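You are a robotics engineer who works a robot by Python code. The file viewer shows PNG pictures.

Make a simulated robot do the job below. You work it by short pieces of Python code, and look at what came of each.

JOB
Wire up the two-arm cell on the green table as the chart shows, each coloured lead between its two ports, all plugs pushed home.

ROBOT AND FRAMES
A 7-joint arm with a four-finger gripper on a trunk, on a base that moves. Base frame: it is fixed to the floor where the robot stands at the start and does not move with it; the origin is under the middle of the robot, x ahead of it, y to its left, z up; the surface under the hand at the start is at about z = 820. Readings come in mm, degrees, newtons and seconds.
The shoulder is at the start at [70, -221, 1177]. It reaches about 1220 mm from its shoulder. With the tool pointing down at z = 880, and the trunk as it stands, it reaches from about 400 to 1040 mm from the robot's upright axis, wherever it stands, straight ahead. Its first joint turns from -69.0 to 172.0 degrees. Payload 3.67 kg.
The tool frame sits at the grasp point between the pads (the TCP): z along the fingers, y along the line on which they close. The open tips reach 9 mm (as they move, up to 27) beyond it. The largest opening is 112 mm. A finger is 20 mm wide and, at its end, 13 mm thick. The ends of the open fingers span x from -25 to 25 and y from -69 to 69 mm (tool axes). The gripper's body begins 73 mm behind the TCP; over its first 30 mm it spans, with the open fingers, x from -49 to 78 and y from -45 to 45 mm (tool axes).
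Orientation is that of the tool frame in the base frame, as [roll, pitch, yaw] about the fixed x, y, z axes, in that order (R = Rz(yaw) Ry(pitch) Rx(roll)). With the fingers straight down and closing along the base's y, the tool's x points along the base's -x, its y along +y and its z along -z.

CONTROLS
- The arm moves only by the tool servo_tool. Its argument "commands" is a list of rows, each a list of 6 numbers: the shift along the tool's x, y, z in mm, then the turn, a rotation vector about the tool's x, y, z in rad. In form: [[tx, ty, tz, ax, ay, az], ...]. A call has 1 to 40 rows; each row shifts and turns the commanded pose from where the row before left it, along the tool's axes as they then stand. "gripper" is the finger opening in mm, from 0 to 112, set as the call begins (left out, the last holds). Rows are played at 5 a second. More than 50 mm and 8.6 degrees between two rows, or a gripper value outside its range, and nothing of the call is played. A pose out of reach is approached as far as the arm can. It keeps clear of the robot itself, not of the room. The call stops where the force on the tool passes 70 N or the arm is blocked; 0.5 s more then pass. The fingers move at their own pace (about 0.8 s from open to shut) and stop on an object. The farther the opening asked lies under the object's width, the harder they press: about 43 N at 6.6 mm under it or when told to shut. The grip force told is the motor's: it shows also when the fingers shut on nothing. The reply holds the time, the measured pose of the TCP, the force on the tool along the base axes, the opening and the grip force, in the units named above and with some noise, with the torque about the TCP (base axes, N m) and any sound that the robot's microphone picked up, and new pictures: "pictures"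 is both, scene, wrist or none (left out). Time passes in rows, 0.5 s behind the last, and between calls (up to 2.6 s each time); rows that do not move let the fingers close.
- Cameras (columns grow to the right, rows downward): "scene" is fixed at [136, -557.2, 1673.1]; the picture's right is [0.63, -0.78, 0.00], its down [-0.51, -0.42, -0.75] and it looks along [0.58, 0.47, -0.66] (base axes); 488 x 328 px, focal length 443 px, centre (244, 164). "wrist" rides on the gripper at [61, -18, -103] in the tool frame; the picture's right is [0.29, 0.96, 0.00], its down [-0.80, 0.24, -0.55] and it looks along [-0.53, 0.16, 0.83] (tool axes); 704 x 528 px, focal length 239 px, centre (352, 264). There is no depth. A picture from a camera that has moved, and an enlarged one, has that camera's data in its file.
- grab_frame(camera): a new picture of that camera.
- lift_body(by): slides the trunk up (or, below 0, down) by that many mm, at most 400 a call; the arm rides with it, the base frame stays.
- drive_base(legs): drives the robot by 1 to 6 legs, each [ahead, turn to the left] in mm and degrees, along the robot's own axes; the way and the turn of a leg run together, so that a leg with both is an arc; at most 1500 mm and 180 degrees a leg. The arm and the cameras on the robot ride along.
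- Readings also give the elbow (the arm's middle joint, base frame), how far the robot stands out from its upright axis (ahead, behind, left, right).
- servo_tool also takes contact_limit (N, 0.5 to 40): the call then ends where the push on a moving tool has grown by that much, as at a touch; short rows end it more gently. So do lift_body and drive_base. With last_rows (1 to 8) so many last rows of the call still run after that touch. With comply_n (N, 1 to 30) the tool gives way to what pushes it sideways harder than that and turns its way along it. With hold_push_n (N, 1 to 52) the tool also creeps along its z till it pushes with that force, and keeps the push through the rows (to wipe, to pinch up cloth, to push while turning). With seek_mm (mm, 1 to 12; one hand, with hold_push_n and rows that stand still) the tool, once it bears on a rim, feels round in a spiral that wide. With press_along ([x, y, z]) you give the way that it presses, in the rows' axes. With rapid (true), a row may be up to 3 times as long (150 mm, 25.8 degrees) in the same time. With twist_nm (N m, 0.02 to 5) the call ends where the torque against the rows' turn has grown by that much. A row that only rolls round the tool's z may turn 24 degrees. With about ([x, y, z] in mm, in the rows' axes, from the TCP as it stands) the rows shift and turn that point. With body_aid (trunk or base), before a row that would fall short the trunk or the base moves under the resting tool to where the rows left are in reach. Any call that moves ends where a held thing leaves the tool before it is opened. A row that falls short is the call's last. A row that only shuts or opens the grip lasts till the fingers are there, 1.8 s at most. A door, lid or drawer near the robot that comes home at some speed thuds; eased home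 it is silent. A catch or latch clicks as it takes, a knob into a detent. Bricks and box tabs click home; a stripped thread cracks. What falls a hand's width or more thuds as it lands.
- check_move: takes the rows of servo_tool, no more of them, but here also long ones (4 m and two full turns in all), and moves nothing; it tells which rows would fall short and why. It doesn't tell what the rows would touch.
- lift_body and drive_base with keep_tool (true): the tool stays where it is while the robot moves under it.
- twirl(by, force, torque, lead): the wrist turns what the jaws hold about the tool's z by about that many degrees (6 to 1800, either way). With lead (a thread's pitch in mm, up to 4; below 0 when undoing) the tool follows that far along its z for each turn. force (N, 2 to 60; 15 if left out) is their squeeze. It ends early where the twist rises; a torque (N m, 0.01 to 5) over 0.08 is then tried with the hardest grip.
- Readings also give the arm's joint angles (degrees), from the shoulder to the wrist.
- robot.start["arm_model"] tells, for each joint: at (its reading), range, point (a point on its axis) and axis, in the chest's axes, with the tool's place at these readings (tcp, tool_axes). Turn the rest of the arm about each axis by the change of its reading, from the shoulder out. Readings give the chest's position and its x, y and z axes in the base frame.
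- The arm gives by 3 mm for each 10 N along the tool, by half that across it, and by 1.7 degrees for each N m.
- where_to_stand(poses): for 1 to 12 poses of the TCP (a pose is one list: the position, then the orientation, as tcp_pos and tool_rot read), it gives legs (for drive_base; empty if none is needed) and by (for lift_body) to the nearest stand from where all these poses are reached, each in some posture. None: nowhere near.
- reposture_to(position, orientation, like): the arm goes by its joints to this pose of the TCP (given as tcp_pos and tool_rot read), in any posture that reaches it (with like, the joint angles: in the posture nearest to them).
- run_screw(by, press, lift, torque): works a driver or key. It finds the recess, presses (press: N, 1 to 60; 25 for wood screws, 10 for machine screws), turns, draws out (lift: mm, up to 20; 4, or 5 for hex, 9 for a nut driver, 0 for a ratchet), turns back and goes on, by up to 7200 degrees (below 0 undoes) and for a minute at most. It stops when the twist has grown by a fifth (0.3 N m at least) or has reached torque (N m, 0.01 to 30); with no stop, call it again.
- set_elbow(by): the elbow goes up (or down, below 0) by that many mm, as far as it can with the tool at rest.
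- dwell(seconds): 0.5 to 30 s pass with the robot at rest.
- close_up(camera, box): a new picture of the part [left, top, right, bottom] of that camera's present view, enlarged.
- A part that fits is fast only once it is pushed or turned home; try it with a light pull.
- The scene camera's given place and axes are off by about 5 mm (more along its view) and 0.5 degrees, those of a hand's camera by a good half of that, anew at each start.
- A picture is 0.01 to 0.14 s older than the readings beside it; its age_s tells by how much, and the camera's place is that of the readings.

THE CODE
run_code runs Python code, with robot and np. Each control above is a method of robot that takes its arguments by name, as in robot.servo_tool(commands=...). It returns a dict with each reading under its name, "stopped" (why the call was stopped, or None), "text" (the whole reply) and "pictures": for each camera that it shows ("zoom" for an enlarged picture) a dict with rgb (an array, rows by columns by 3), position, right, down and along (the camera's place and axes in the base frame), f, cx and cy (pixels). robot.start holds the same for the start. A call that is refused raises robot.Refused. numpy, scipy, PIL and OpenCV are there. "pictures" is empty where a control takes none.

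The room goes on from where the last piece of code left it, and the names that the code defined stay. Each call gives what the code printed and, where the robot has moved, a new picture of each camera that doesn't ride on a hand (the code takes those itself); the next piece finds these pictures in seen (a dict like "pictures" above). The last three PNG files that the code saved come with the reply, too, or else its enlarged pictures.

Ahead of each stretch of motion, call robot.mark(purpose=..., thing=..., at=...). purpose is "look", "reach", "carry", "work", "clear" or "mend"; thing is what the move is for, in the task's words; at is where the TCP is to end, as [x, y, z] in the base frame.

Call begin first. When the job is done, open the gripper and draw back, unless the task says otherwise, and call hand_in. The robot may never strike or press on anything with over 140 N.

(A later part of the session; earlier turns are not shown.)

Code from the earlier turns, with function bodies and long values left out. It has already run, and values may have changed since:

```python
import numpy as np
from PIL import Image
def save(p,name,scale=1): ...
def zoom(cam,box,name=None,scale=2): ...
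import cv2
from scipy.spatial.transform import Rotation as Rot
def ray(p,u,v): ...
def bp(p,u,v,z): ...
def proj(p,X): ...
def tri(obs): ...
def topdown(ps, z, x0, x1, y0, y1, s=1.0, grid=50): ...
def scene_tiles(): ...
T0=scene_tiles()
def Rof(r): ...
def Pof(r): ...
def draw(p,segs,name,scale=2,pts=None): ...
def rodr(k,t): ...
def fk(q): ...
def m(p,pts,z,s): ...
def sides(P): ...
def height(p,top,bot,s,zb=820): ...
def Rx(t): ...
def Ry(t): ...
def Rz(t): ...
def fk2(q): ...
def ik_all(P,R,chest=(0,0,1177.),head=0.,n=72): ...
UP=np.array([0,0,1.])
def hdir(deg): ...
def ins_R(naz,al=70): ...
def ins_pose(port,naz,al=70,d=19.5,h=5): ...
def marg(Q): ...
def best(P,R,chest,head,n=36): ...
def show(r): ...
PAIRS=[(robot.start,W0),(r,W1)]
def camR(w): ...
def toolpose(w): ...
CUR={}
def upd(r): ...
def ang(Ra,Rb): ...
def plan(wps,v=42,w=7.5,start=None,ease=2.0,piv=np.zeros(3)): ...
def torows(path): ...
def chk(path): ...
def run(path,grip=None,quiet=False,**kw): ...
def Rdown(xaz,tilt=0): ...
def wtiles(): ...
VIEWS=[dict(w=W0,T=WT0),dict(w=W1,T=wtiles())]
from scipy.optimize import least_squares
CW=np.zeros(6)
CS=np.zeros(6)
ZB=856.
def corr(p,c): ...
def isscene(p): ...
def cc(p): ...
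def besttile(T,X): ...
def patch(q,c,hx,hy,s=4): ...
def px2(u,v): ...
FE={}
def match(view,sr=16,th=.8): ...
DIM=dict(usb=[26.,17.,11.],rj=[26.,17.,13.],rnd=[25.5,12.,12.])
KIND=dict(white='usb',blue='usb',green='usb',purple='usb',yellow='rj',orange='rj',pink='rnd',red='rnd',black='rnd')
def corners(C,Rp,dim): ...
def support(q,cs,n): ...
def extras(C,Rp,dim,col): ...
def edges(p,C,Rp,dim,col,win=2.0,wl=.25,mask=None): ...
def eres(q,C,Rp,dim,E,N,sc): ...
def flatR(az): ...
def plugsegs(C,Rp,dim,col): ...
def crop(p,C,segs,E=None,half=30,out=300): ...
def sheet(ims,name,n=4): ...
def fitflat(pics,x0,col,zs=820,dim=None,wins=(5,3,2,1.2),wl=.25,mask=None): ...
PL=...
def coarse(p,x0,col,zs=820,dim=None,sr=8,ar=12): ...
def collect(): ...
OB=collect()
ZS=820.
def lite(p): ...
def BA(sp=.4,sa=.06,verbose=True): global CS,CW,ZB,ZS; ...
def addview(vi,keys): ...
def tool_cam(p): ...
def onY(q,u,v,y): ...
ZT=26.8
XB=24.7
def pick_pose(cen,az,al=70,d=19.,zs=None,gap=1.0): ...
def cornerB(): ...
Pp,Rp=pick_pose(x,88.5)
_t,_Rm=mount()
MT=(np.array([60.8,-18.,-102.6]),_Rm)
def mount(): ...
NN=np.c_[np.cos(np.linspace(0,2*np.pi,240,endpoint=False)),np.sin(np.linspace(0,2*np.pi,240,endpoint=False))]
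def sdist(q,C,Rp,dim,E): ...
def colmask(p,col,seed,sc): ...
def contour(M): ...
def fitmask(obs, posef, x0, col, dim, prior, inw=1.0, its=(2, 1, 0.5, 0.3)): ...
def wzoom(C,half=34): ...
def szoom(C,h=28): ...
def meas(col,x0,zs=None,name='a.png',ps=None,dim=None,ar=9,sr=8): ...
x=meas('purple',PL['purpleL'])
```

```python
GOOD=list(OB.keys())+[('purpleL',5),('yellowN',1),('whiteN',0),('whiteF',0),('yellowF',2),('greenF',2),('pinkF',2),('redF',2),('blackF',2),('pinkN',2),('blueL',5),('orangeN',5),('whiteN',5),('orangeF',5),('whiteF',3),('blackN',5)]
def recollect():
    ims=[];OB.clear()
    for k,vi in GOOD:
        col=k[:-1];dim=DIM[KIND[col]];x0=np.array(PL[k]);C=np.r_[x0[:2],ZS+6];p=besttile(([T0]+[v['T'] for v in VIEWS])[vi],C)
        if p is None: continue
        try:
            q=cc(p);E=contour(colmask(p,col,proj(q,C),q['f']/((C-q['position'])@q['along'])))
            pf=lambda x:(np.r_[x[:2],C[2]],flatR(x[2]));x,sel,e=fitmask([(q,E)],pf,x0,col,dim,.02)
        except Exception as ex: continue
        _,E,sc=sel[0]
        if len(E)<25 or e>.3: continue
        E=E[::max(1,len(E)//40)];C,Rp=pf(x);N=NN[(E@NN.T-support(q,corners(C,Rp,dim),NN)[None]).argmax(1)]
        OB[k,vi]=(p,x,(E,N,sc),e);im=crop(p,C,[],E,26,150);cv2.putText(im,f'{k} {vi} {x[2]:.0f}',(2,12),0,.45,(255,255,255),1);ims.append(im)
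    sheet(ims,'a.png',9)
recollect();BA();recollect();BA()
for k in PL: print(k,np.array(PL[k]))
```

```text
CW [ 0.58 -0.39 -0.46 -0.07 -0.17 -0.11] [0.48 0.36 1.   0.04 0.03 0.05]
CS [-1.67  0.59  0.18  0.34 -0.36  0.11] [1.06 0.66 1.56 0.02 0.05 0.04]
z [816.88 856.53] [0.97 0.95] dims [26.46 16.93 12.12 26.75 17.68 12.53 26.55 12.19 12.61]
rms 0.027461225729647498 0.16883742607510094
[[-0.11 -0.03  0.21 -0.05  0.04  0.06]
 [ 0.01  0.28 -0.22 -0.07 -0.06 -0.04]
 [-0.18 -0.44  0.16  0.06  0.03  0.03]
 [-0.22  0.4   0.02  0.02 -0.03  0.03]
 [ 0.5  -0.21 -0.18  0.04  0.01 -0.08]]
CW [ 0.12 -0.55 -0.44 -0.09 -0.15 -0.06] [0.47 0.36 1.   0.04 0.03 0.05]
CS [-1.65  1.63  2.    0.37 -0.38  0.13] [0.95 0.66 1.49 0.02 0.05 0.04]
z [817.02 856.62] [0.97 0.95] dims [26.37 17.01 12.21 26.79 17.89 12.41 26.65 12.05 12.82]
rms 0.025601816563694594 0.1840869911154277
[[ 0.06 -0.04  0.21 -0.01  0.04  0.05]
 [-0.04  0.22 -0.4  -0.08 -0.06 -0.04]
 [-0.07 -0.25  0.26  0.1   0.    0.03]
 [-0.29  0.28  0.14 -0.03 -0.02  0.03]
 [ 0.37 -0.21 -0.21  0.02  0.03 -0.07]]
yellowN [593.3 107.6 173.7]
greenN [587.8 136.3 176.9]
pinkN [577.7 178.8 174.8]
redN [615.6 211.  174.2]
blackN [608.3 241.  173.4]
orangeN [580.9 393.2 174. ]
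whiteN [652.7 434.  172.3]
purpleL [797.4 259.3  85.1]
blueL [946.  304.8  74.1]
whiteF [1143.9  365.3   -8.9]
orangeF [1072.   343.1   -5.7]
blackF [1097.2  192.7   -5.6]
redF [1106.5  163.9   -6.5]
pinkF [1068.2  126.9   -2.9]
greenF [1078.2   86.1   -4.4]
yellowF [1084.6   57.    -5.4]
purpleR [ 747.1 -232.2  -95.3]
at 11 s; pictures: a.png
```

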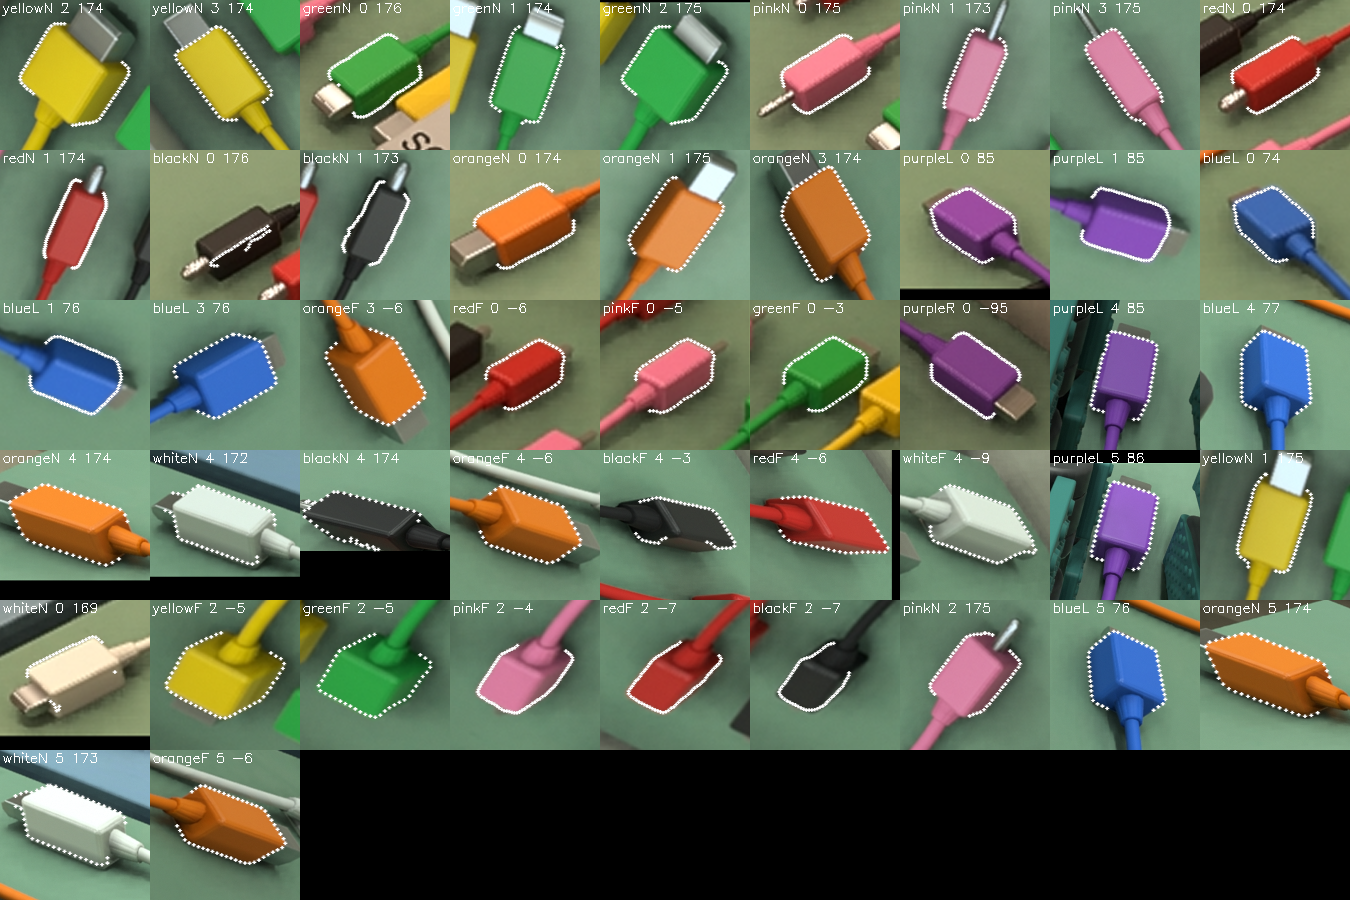

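```python
DIM['usb']=[26.4,17.,12.2];DIM['rj']=[26.6,17.8,12.3];DIM['rnd']=[26.5,12.2,12.3]
x=meas('purple',PL['purpleL'],name=None)
R=Rdown(86,70);a=hdir(86);B=cornerB()
B1=B+2.0*a+np.array([-.8,0,-.5]);B2=B1-4.5*UP
fromB=lambda B,R:(B+XB*R[:,0]-ZT*R[:,2],R)
path=plan([fromB(B1,R)],v=1.5,w=1.5,ease=0)+plan([fromB(B2,R)],v=.6,start=fromB(B1,R),ease=0)[1:]
r=run(path,contact_limit=3);print(r['text']);print(cornerB())
x=meas('purple',x)
```

```text
purple [797.  258.9  85. ] res 0.12 cornerB rel: d 21.4 lat -0.8 h 2.2
t 12.0 P [794.6, 234.1, 853.5] rot [-179.9, -70.5, 86.5] F [0.5, -0.4, 1.8] M [0.04, -0.03, 0.01] open 26.9 0.0 q [93.0, 56.6, 56.5, 102.0, 42.3, -14.4, 38.0] stop stopped in row 3: the force on the tool changed by as much as was asked; the commanded pose now lies on the row's line, as far along as the tool got
  err [-1.1  1.1  5.1] 0.65
clock: 12.0
tcp_pos: [794.6, 234.1, 853.5]
tool_rot: [-179.9, -70.5, 86.5]
force: [0.5, -0.4, 1.8]
moment: [0.04, -0.03, 0.01]
opening: 26.9
gripper_force: 0.0
joint angles: [93.0, 56.6, 56.5, 102.0, 42.3, -14.4, 38.0]
elbow: [647.0, -363.7, 1174.4]
joints allow a turn about the tool's z of: [160.0, -300.0]
trunk travel left (down, up): [-627.0, 213.0]
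robot x, y, heading: [-2.2, -1.0, 29.9]
stands out: [847.0, 280.0, 300.0, 735.0]
chest position: [0.5, 0.0, 1177.5]
chest axes: [[0.8675, 0.4975, 0.0], [-0.4975, 0.8675, 0.0007], [0.0004, -0.0006, 1.0]]
stopped in row 3: the force on the tool changed by as much as was asked; the commanded pose now lies on the row's line, as far along as the tool got
[795.1 253.7 819.4]
purple [797.4 260.3  84.8] res 0.1 cornerB rel: d 19.8 lat 1.7 h 2.4
at 12 s; pictures: scene, a.png
```

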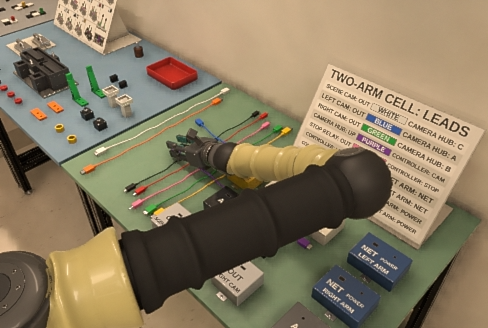

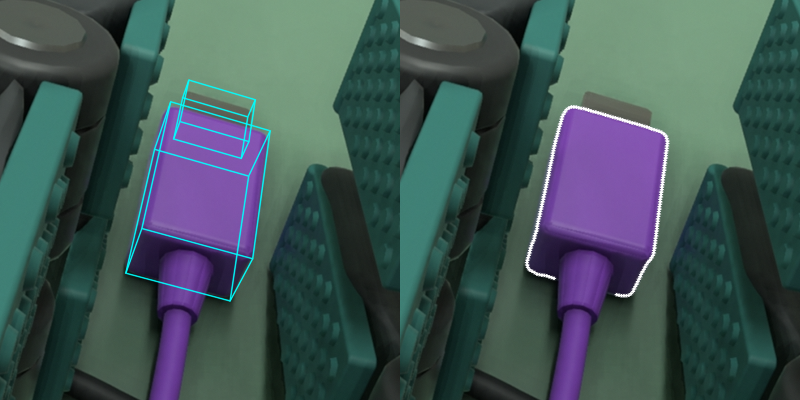

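```python
VIEWS.append(dict(w=CUR['w'],T=wtiles()))
robot.mark(purpose='carry',thing='purple lead, left plug',at=(CUR['P']+[0,0,60]).round().tolist())
up=lambda d:(CUR['R'].T@np.array([0,0,d])).tolist()+[0,0,0]
r=robot.servo_tool(commands=[up(.4),[0]*6,[0]*6,[0]*6,up(3),up(8),up(14),up(18),up(14)],gripper=6);upd(r);show(r)
zp=zoom('wrist',[300,175,440,335],'b.png',1.5)
zs_=zoom('scene',[150,105,220,165],'c.png')
```

```text
t 14.5 P [794.9, 233.7, 910.4] rot [-179.8, -70.4, 85.8] F [0.2, -0.2, -0.3] M [-0.01, -0.02, 0.0] open 18.2 43.2 q [101.3, 57.3, 52.3, 105.2, 41.9, -12.9, 42.7] stop None
at 15 s; pictures: scene, b.png, c.png
```

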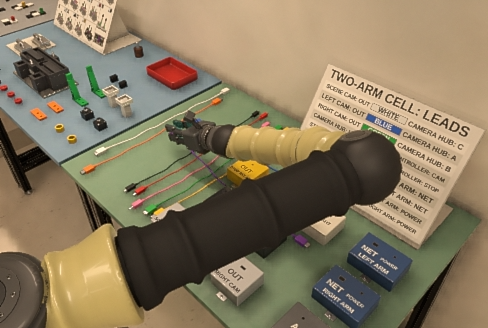

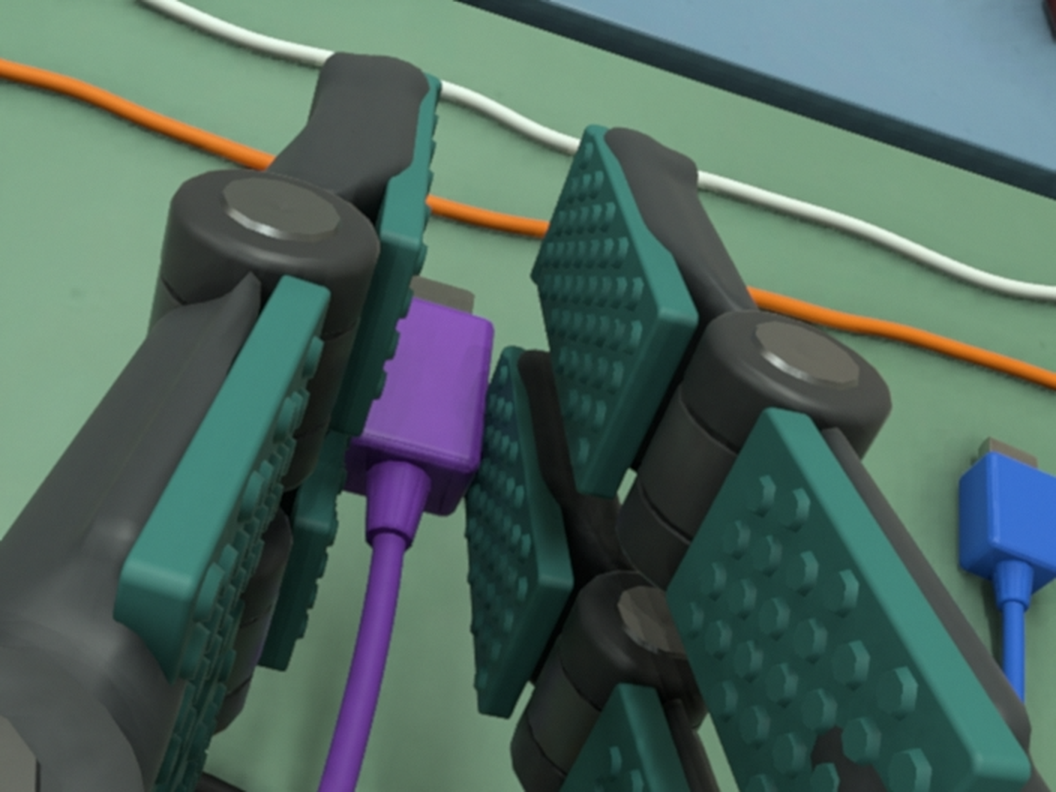

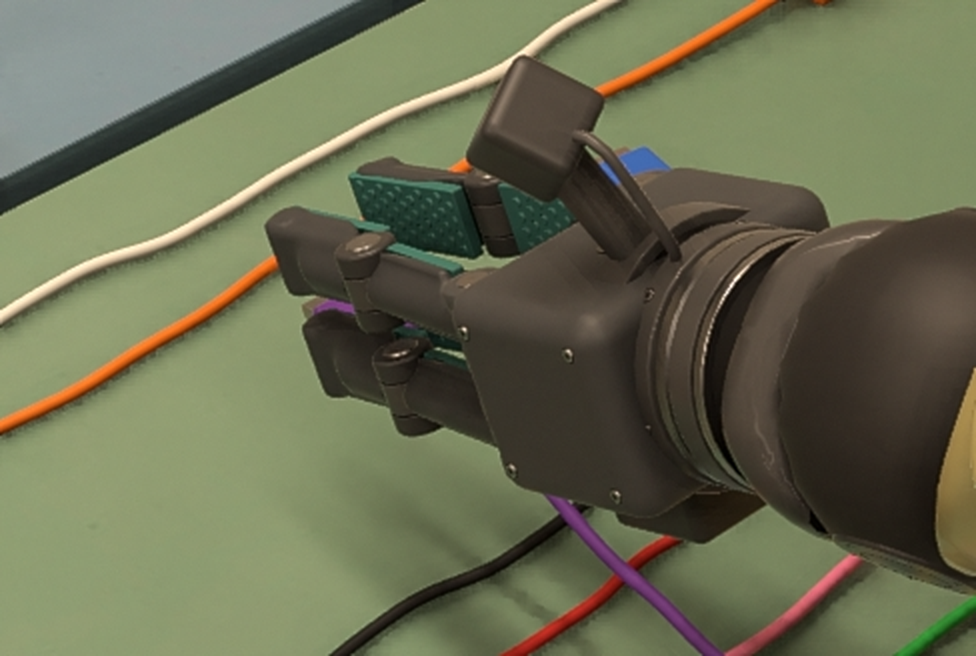

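```python
import inspect
ZPRI=(819.3,.25)
def BA(sp=.7,sa=.08,verbose=True):
    global CW,CS,ZS,ZB
    from scipy.sparse import lil_matrix
    fk_=[k for k in FE];pk=sorted({k for k,_ in OB});kinds=list(DIM);nv=len(VIEWS)
    x0=np.r_[CW,CS,ZS,ZB,np.ravel([DIM[k] for k in kinds]),np.zeros(6*nv),np.ravel([FE[k]['X'][:2] for k in fk_]),np.ravel([PL[k] for k in pk])]
    iv=23;i1=iv+6*nv;i2=i1+2*len(fk_);S0=lite(T0[0])
    fo=[(F.get('vi',0),j,F['ref'],F['uv']) for j,F in enumerate(FE.values())]+[(i+1,fk_.index(k),o[0],o[1]) for i,v in enumerate(VIEWS) for k,o in v.get('m',{}).items()]
    fv=np.array([o[0] for o in fo]);fj=np.array([o[1] for o in fo]);fn=np.array([(o[3]-[o[2]['cx'],o[2]['cy']])/o[2]['f'] for o in fo])
    Ms=np.array([camR(S0)]+[camR(v['w']) for v in VIEWS]);Ps=np.array([S0['position']]+[v['w']['position'] for v in VIEWS])
    def f(x,parts=False):
        cw,cs,zs,zb=x[:6],x[6:12],x[12],x[13];dims=dict(zip(kinds,x[14:23].reshape(3,3)));dv=x[iv:i1].reshape(-1,6)
        FX=np.c_[x[i1:i2].reshape(-1,2),np.full(len(fk_),zb)];PX=dict(zip(pk,x[i2:].reshape(-1,3)))
        c=np.vstack([cs,cw+dv]);M=Ms@Rot.from_rotvec(np.radians(c[:,3:])).as_matrix();P=Ps+np.einsum('nij,nj->ni',Ms,c[:,:3])
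        Xc=np.einsum('nij,ni->nj',M[fv],FX[fj]-P[fv]);r1=((Xc[:,:2]-fn*Xc[:,2:])/.12).ravel();r2=[]
        for (k,vi),(p,_,(E,N,sc),_) in OB.items():
            q=dict(position=P[vi],right=M[vi][:,0],down=M[vi][:,1],along=M[vi][:,2],f=p['f'],cx=p['cx'],cy=p['cy'])
            dim=dims[KIND[k[:-1]]];r2.append(eres(q,np.r_[PX[k][:2],zs+dim[2]/2],flatR(PX[k][2]),dim,E,N,sc)/1.0)
        r3=np.r_[cw[:3]/3,cw[3:]/.3,cs[:3]/7,cs[3:]/.5,(zs-ZPRI[0])/ZPRI[1],(dv/[sp,sp,sp,sa,sa,sa]).ravel(),(x[i2:]-x0[i2:])*.01]
        r2=np.concatenate(r2)
        if parts: return r1,r2,dv
        rob=lambda r:np.sign(r)*np.sqrt(2*np.log1p(r*r/2))
        return np.r_[rob(r1),rob(r2),r3]
    s=least_squares(f,x0,max_nfev=15);x=s.x
    CW,CS,ZS,ZB=x[:6],x[6:12],x[12],x[13]
    for k,d in zip(kinds,x[14:23].reshape(3,3)): DIM[k]=list(d)
    for k,d in zip(fk_,x[i1:i2].reshape(-1,2)): FE[k]['X']=np.r_[d,ZB]
    for k,d in zip(pk,x[i2:].reshape(-1,3)): PL[k]=tuple(d)
    sd=np.sqrt(np.diag(np.linalg.inv(s.jac.T@s.jac)));r1,r2,dv=f(x,True)
    if verbose:
        with np.printoptions(precision=2):
            print('CW',CW,sd[:6]);print('CS',CS,sd[6:12]);print('z',x[12:14],sd[12:14],'dims',x[14:23]);print('med',np.median(np.abs(r1))*.12,np.median(np.abs(r2)));print(dv)
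GOOD=[g for g in GOOD if g not in[('blackN',0),('whiteN',0),('blackN',1)]]+[('purpleL',6),('blueL',6),('orangeN',6),('whiteN',6),('orangeF',6)]
recollect();BA()
def nomhand(al=70,d=19.5,h=5.8):
    al=np.radians(al);a=np.array([np.cos(al),0,np.sin(al)]);n=np.array([np.sin(al),0,-np.cos(al)])
    return np.array([-XB,0,ZT])+(d-13.1)*a+h*n,np.c_[a,np.cross(n,a),n]
def inhand(col,al=70,d=19.5,name='a.png',dim=None,extra=None,prior=(.25,.5,.8,1.,.15,.5)):
    dim=dim or DIM[KIND[col]];C0,R0=nomhand(al,d)
    p=zoom('wrist',[300,190,410,290]);q=tool_cam(p)
    sc=q['f']/((C0-q['position'])@q['along']);E=contour(colmask(p,col,proj(q,C0+R0@[0,-3,6]),sc))
    pf=lambda x:(C0+R0@x[:3],R0@Rot.from_euler('xyz',x[3:],degrees=True).as_matrix())
    # drop outline points made by the near finger
    im=np.asarray(p['rgb']).astype(float);uvc=proj(q,C0+R0@[0,0,6]);ax=proj(q,C0+R0@[10,0,6])-uvc;nn=np.array([ax[1],-ax[0]])/np.linalg.norm(ax)
    if nn[0]>0: nn=-nn
    E=E[(E-uvc)@nn<(dim[1]/2-5.5)*sc]
    x,sel,e=fitmask([(q,E)],pf,np.zeros(6),col,dim,np.array(prior))
    C,Rp=pf(x);P,R=toolpose(p)
    if name: sheet([crop(p,P+R@C,plugsegs(P+R@C,R@Rp,dim,col),None,28,500),crop(p,P+R@C,[],sel[0][1][::2],28,500)],name,2)
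    print('in hand: along,lat,up,roll,pitch,yaw',x.round(2).tolist(),'res',round(e,2));return C,Rp
HC,HR=inhand('purple')
print(tool_cam(CUR['w'])['position'])
```

```text
CW [-0.49 -0.65 -2.89 -0.07 -0.14 -0.08] [0.49 0.49 0.64 0.05 0.04 0.07]
CS [-1.88  0.23  0.48  0.35 -0.37  0.12] [1.32 0.79 2.18 0.03 0.06 0.05]
z [819.22 858.92] [0.25 0.29] dims [26.5  17.02 12.22 26.88 17.8  12.47 26.6  12.16 12.69]
med 0.018456403147181888 0.18331182194888604
[[-0.02  0.19  0.6  -0.04  0.04  0.05]
 [ 0.26  0.47 -0.43 -0.08 -0.05 -0.02]
 [-0.61 -0.23  0.51  0.07  0.01  0.02]
 [-0.21 -0.08  0.08 -0.01 -0.03  0.01]
 [ 0.45 -0.66 -0.22  0.03  0.03 -0.08]
 [ 0.1   0.29 -0.71  0.03 -0.    0.01]]
in hand: along,lat,up,roll,pitch,yaw [-1.43, -1.45, -0.13, 0.54, 2.23, -1.13] res 0.07
[  62.7  -19.1 -104.6]
at 15 s; pictures: a.png
```

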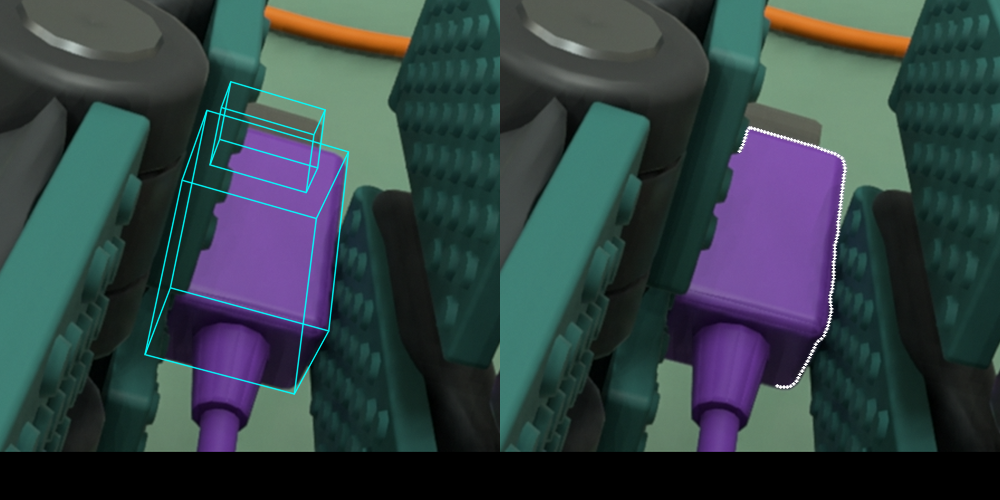

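```python
PORT={k:FE[k]['X'].copy() for k in ['relay','stop','cam','left','right','lanet','lapow','ranet','rapow','supA','A','B','C','UP','scam','lcam','rcam']}
for k,v in PORT.items(): print(k,v)
w1=(np.array([770,20,1120.]),Rdown(85,35));w2=(np.array([745,-150,1300.]),Rdown(85,5));w3=(np.array([695,-100,1375.]),Rdown(85,0))
path=plan([w1,w2,w3],v=36,ease=4);chk(path)
robot.mark(purpose='carry',thing='purple lead',at=w3[0].tolist())
r=run(path)
save(CUR['w'],'a.png',1.5);VIEWS.append(dict(w=CUR['w'],T=wtiles()))
z=zoom('scene',[150,60,390,260],'b.png')
```

```text
relay [861.4  16.4 858.9]
stop [850.1 -98.  858.9]
cam [ 844.9 -147.8  858.9]
left [ 839.7 -198.1  858.9]
right [ 834.9 -247.9  858.9]
lanet [ 821.6 -377.3  858.9]
lapow [ 816.5 -427.2  858.9]
ranet [ 692.2 -364.1  858.9]
rapow [ 687.2 -414.   858.9]
supA [ 562.5 -350.8  858.9]
A [727.8 -10.2 858.9]
B [723.1 -60.1 858.9]
C [ 717.9 -110.   858.9]
UP [ 712.8 -159.8  858.9]
scam [601.9  37.6 858.9]
lcam [590.8 -71.9 858.9]
rcam [ 579.8 -181.6  858.9]
23 rows: every row is in reach
t 19.6 P [696.8, -99.6, 1377.6] rot [-180.0, -0.2, 84.7] F [-0.2, 0.7, 0.3] M [0.01, 0.01, -0.02] open 18.2 42.5 q [167.7, -14.9, -41.3, 103.7, 19.9, -77.5, 80.9] stop None
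  err [2.1 2.8 1.5] 0.34
at 21 s; pictures: scene, a.png, b.png
```

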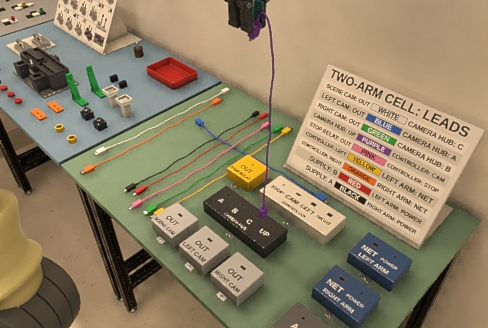

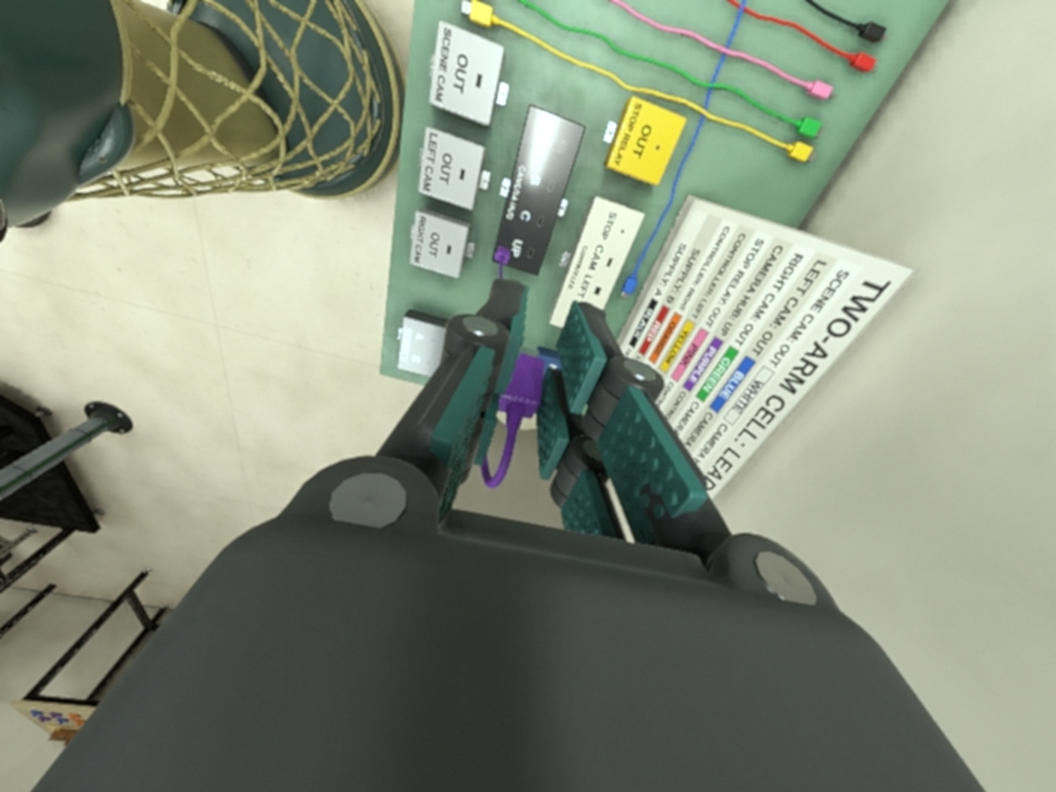

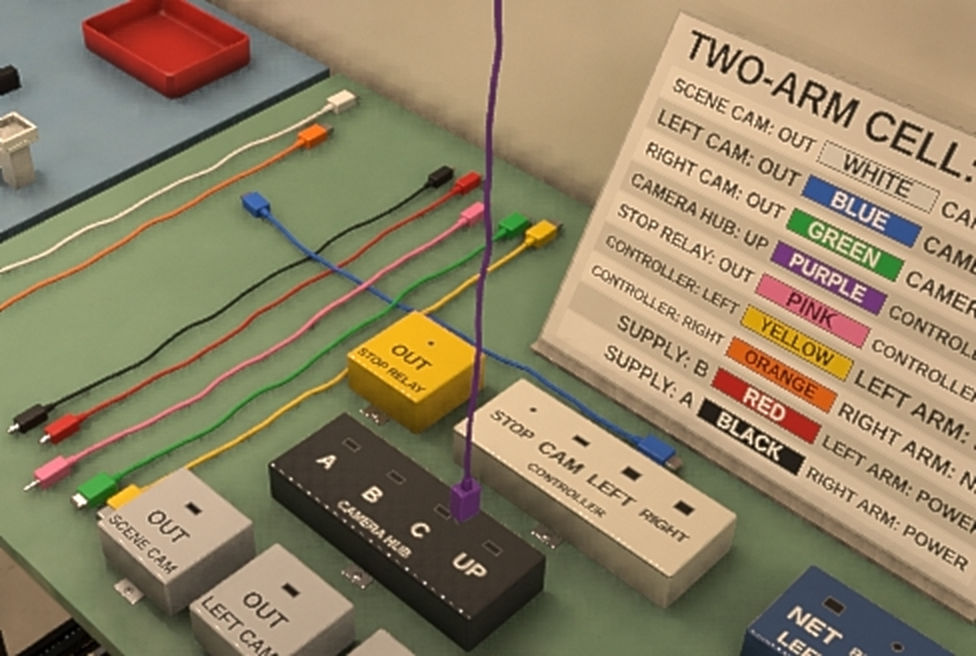

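```python
def blob(p,col,seed,sc,rad=14):
    M=colmask(p,col,np.array(seed),sc);k=max(3,int(7*sc))|1
    M=cv2.morphologyEx(M,cv2.MORPH_OPEN,cv2.getStructuringElement(cv2.MORPH_ELLIPSE,(k,k)));v,u=np.nonzero(M)
    return np.array([u.mean(),v.mean()])+.5
X,e=tri([(cc(z),465/2,499/2),(cc(CUR['w']),502/1.5,257/1.5)]);print(X,e,X-CUR['P'])
pa=wzoom(X);pb=szoom(X,20)
sheet([crop(pa,X,[],None,35,450),crop(pb,X,[],None,35,450)],'a.png',2)
o=match(VIEWS[-1],5,.7);print({k:(round(float(a[2]),2),a[3][:2].round(1).tolist()) for k,a in o.items()})
Image.fromarray(topdown([cc(p) for p in VIEWS[-1]['T']],ZB,450,920,-520,100,2.)).save('b.png')
zoom('scene',[200,0,320,80],'c.png');
```

```text
[ 671.8 -158.5  944.4] [np.float64(3.954904375009135), np.float64(3.954904375009169)] [ -25.3  -61.3 -432.1]
{'relay': (0.98, [-0.5, 0.4]), 'stop': (1.0, [-0.5, 0.4]), 'cam': (1.0, [-0.5, 0.5]), 'left': (1.0, [-0.6, 0.5]), 'B': (0.73, [-0.4, 0.3]), 'C': (0.97, [-0.4, 0.4]), 'UP': (0.98, [-0.4, 0.4]), 'scam': (1.0, [-0.1, 0.5]), 'lcam': (1.0, [-0.1, 0.5]), 'rcam': (1.0, [-0.1, 0.6]), 't1': (0.98, [-0.2, 0.4]), 't2': (0.98, [-0.2, 0.6]), 't3': (0.99, [-0.3, 0.7]), 't4': (0.99, [-0.3, 0.8]), 't11': (0.86, [-0.1, 0.7]), 't12': (0.99, [-0.1, 0.6]), 't13': (0.99, [-0.1, 0.6]), 't14': (0.99, [0.0, 0.3]), 't15': (0.99, [0.0, 0.4]), 't16': (1.0, [0.0, 0.5]), 't17': (0.98, [0.0, 0.3]), 't18': (0.99, [-0.0, 0.4]), 't19': (0.99, [0.0, 0.5]), 't20': (0.97, [-0.1, 0.5]), 't21': (0.99, [-0.2, 0.7]), 't24': (0.97, [-0.2, 0.3])}
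at 21 s; pictures: a.png, b.png, c.png
```

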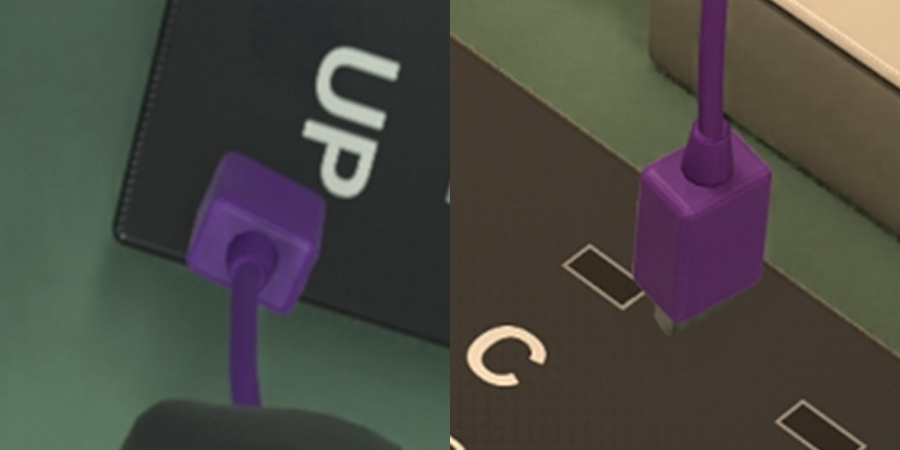

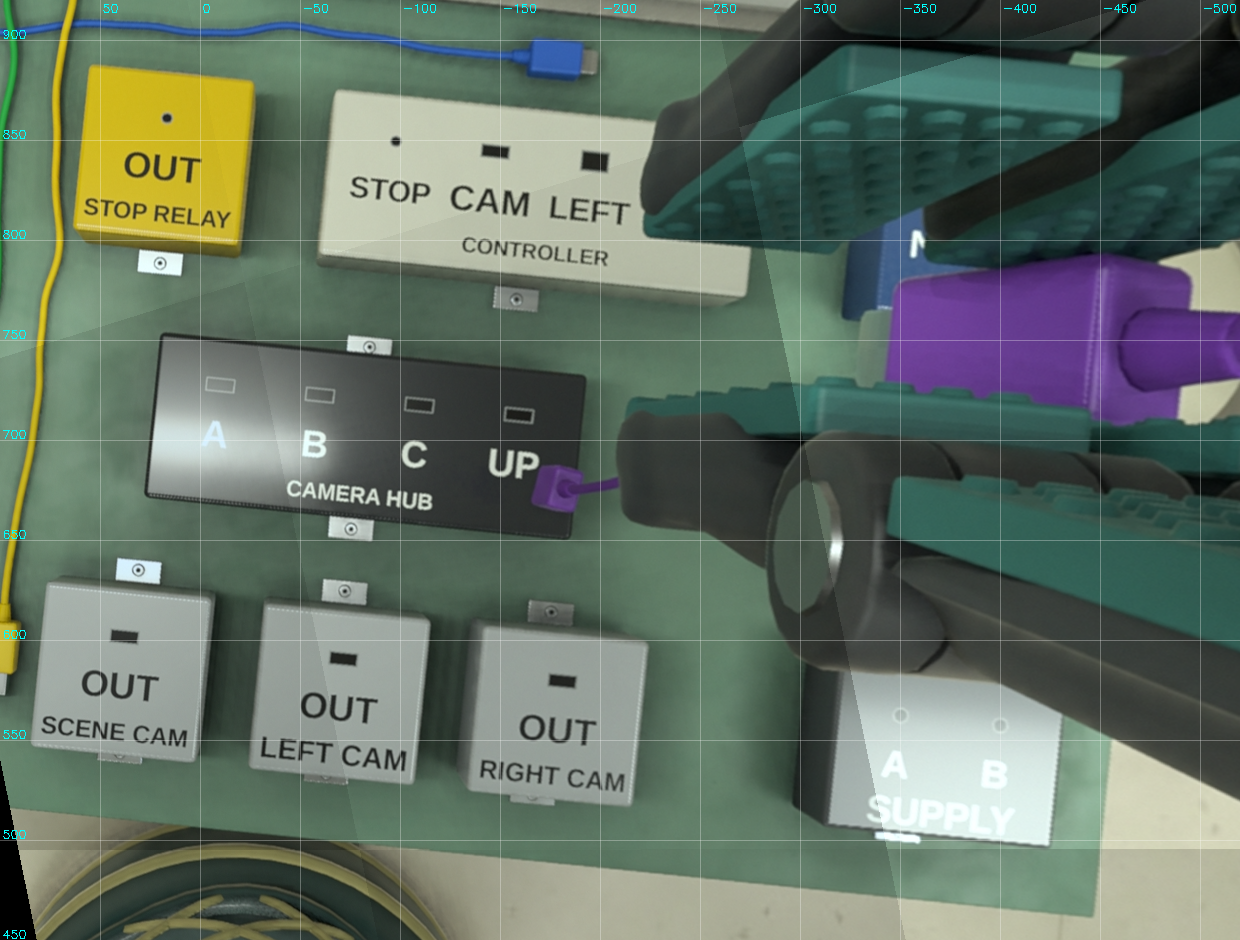

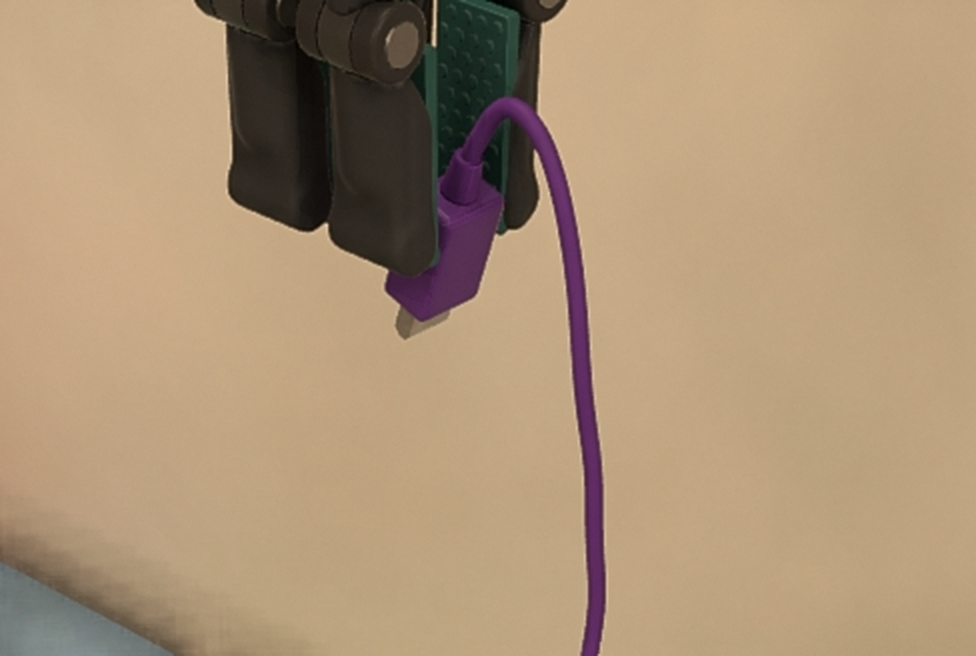

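```python
def hang(col,X):
    pa=wzoom(X,45);pb=szoom(X,22);ob=[]
    for p in(pa,pb):
        q=cc(p);sc=q['f']/((X-q['position'])@q['along']);ob.append((q,*blob(p,col,proj(q,X),sc)))
    X,e=tri(ob);print('hang',X,np.round(e,1),X-CUR['P']);return X
X=hang('purple',X)
w=robot.grab_frame(camera='wrist')['pictures']['wrist'];print(toolpose(w)[0],CUR['P'])
PORT['supB']=PORT['supA']+50*hdir(-95.73)
BA()
for k in PORT:
    if k in FE: PORT[k]=FE[k]['X'].copy()
PORT['supB']=PORT['supA']+50*hdir(-95.73)
TAZ=np.degrees(np.arctan2(*(PORT['A']-PORT['UP'])[[1,0]]))-90;print(TAZ,PORT['cam'],PORT['UP'])
def insR(naz,HR):
    n=hdir(naz);a=-UP;return np.c_[a,np.cross(n,a),n]@HR.T
def ins(port,naz,h,HC,HR):
    # h: height of the plug's front face over the box top
    R=insR(naz,HR);C=np.array(port)+(h+13.2)*UP;return C-R@HC,R
HC,HR=inhand('purple')
Pi,Ri=ins(PORT['cam'],180+TAZ,30,HC,HR);print(Pi,Rot.from_matrix(Ri).as_euler('xyz',degrees=True))
```

```text
hang [ 677.1 -159.6  941.4] [0.1 0.1] [ -20.   -62.4 -435.1]
[ 697.1  -97.4 1376.4] [ 697.1  -97.2 1376.5]
CW [-0.7  -0.76 -2.54 -0.06 -0.13 -0.07] [0.43 0.46 0.53 0.05 0.04 0.06]
CS [-2.41  0.89  2.39  0.37 -0.38  0.14] [1.03 0.61 1.54 0.02 0.05 0.04]
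z [819.22 858.84] [0.24 0.28] dims [26.47 16.99 12.21 26.85 17.77 12.46 26.57 12.15 12.67]
med 0.03579233442781593 0.18320209074647675
[[ 0.2   0.24  0.74 -0.04  0.05  0.06]
 [ 0.24  0.58 -0.36 -0.09 -0.05 -0.02]
 [-0.43 -0.39  0.54  0.07 -0.    0.02]
 [-0.31 -0.08  0.03 -0.   -0.03  0.01]
 [ 0.36 -0.68 -0.32  0.03  0.02 -0.08]
 [ 0.    0.29 -0.81  0.03 -0.01  0.01]
 [-0.09  0.02  0.03 -0.01  0.01 -0.  ]]
-5.785386776649034 [ 844.1 -147.3  858.8] [ 712.3 -159.3  858.8]
in hand: along,lat,up,roll,pitch,yaw [-1.5, -1.28, -0.24, 0.07, 1.56, -0.58] res 0.07
[ 817.9 -145.8  924.4] [-179.4   18.4  174.5]
at 21 s; pictures: a.png
```

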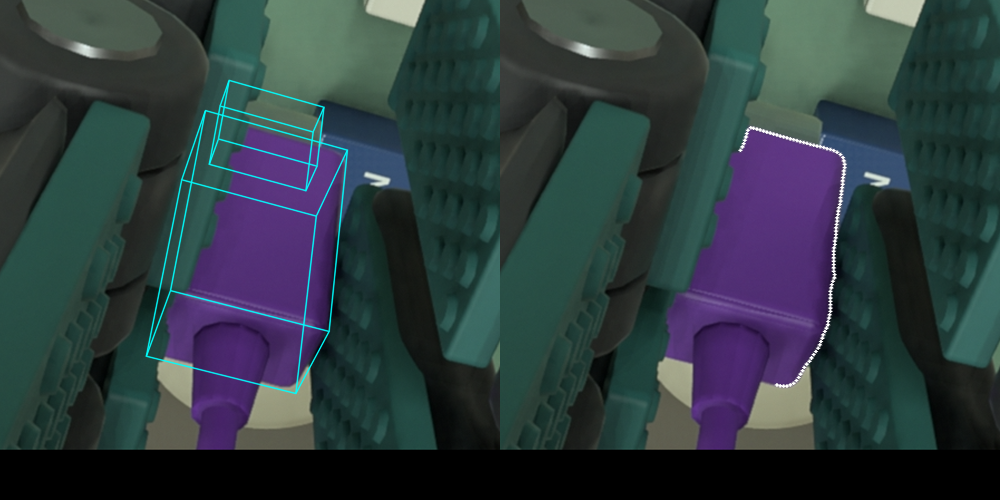

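```python
wl=[(np.array([700,-103,1324.]),Rdown(85)),(np.array([704,-45,1278.]),Rdown(85)),(np.array([714,65,1175.]),Rdown(85))]
rest=[(np.array([765,75,1085.]),Rdown(110,-5)),(np.array([800,-30,1010.]),Rdown(145,-12)),(Pi,Ri)]
chk(plan(wl+rest,v=25))
robot.mark(purpose='carry',thing='purple lead',at=Pi.round().tolist())
r=run(plan(wl,v=22,ease=3))
save(CUR['w'],'a.png',1.5);VIEWS.append(dict(w=CUR['w'],T=wtiles()))
z=zoom('scene',[170,140,320,260],'b.png')
```

```text
29 rows: every row is in reach
t 24.8 P [714.8, 62.5, 1173.9] rot [179.7, 0.3, 85.2] F [0.3, -0.5, -0.3] M [0.01, -0.04, -0.04] open 18.2 43.0 q [159.2, -13.8, -20.4, 111.5, 23.6, -55.0, 95.4] stop None
  err [-1.1 -1.3  0.2] 0.42
at 25 s; pictures: scene, a.png, b.png
```

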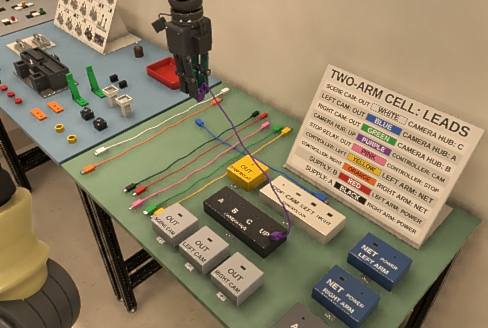

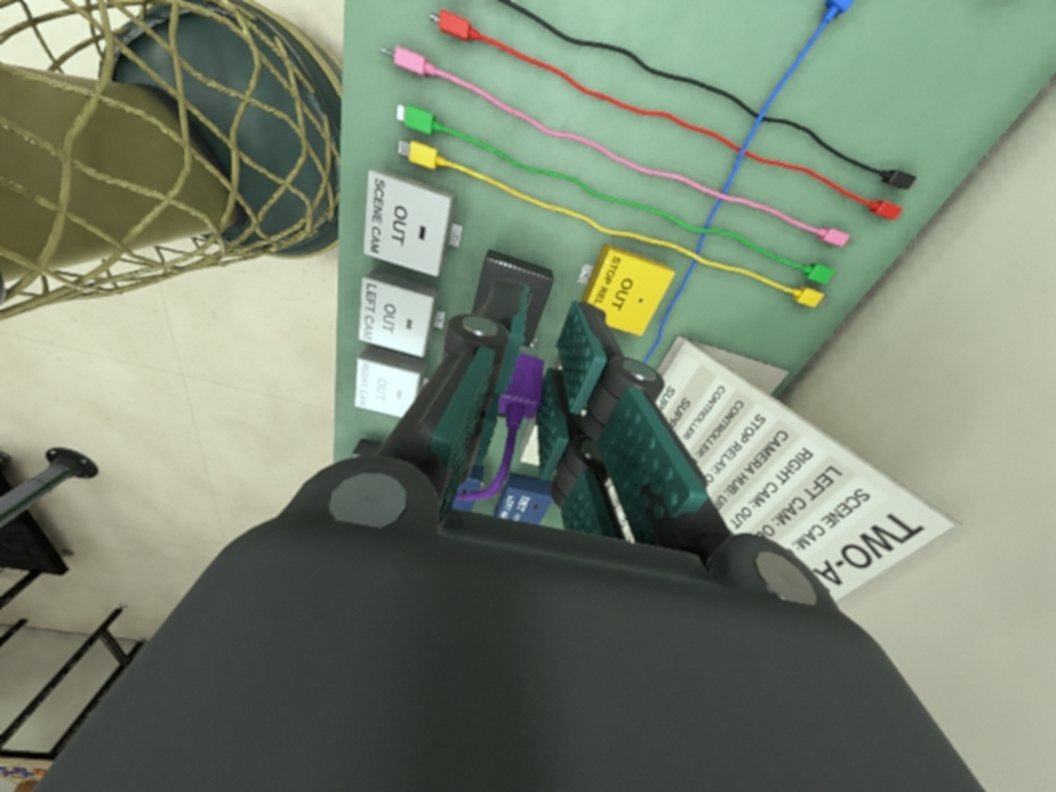

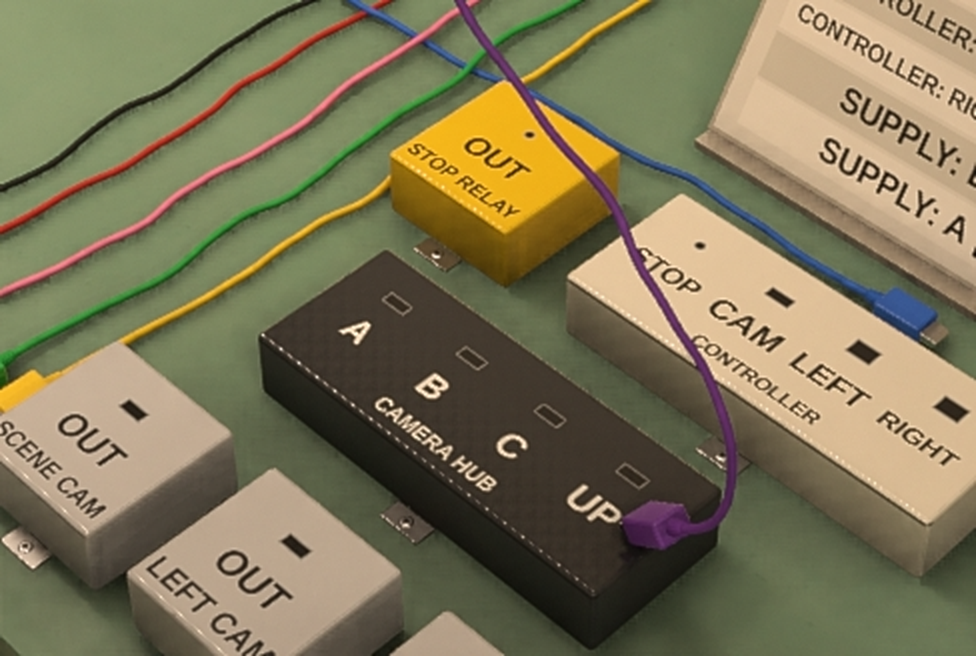

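```python
wl=[(np.array([725,190,1165.]),Rdown(90)),(np.array([735,255,1085.]),Rdown(100,-3))]
r=run(plan(wl,v=24,ease=3))
save(CUR['w'],'a.png',1.5)
z=zoom('scene',[150,110,320,260],'b.png')
```

```text
t 28.2 P [735.8, 253.1, 1084.7] rot [179.8, 3.1, 99.7] F [-0.2, 0.0, -0.3] M [0.0, 0.01, -0.02] open 18.2 43.1 q [147.1, -11.8, -1.5, 97.5, 10.1, -50.9, 108.7] stop None
  err [ 0.1  0.1 -0.1] 0.23
at 28 s; pictures: scene, a.png, b.png
```

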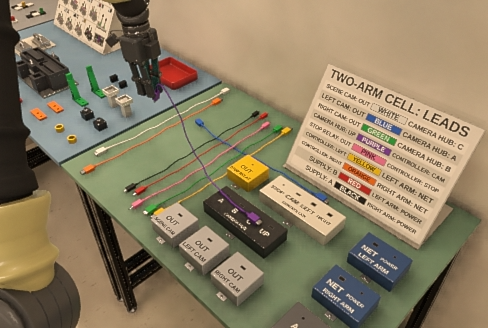

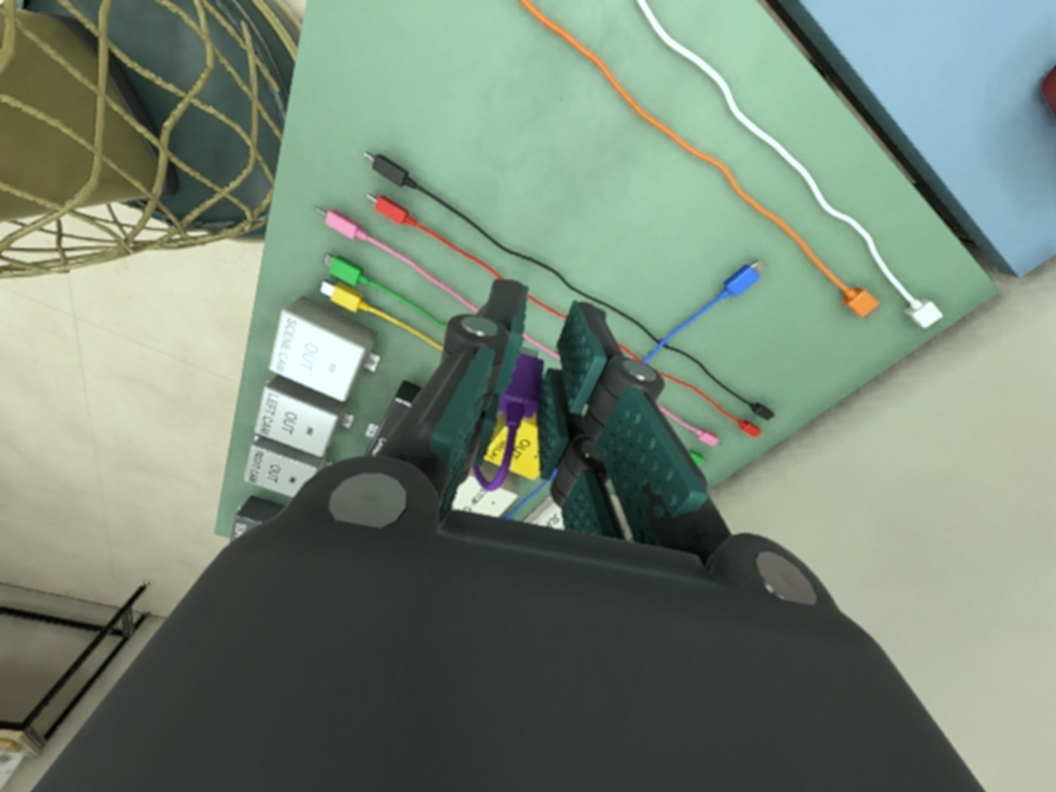

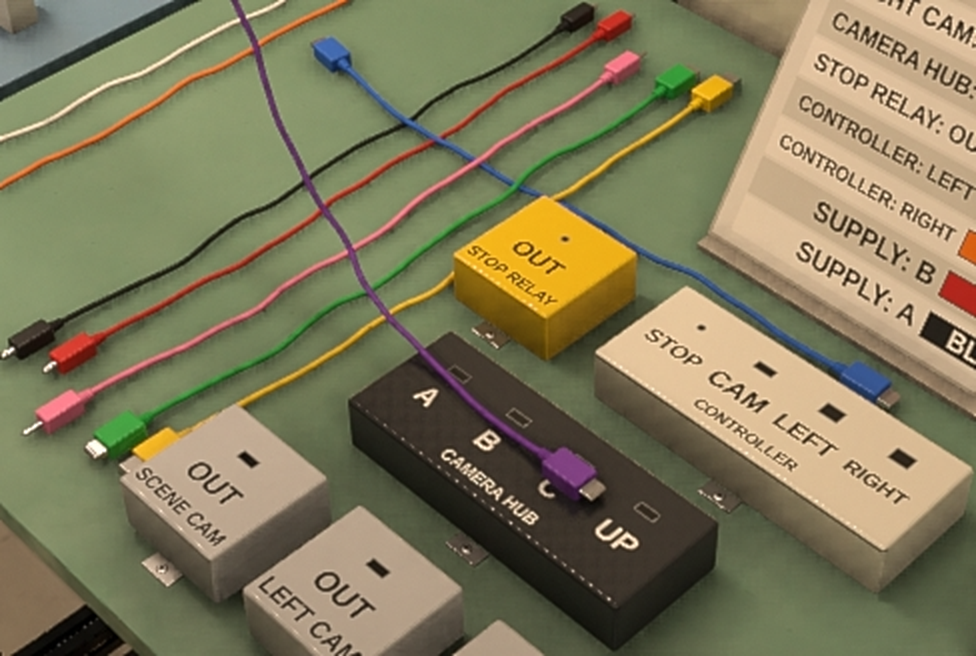

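```python
Pi,Ri=ins(PORT['cam'],180+TAZ,24,HC,HR)
wl=[(np.array([800,150,1010.]),Rdown(130,-8)),(np.array([825,-20,975.]),Rdown(160,-15)),(Pi+[2,20,20],Ri),(Pi,Ri)]
path=plan(wl,v=28,ease=3);chk(path)
r=run(path)
save(CUR['w'],'a.png',1.5);VIEWS.append(dict(w=CUR['w'],T=wtiles()))
z=zoom('scene',[170,110,340,260],'b.png')
zp=zoom('wrist',[290,150,430,290],'c.png',1.5)
```

```text
20 rows: every row is in reach
t 32.7 P [819.8, -148.5, 915.3] rot [-179.3, 18.3, 174.4] F [0.4, -0.6, 0.6] M [-0.01, 0.04, 0.02] open 18.6 43.0 q [143.8, 17.8, -21.9, 117.6, -38.1, -5.6, 44.9] stop None
  err [ 0.6 -0.4 -2.9] 0.09
at 33 s; pictures: scene, a.png, b.png, c.png
```

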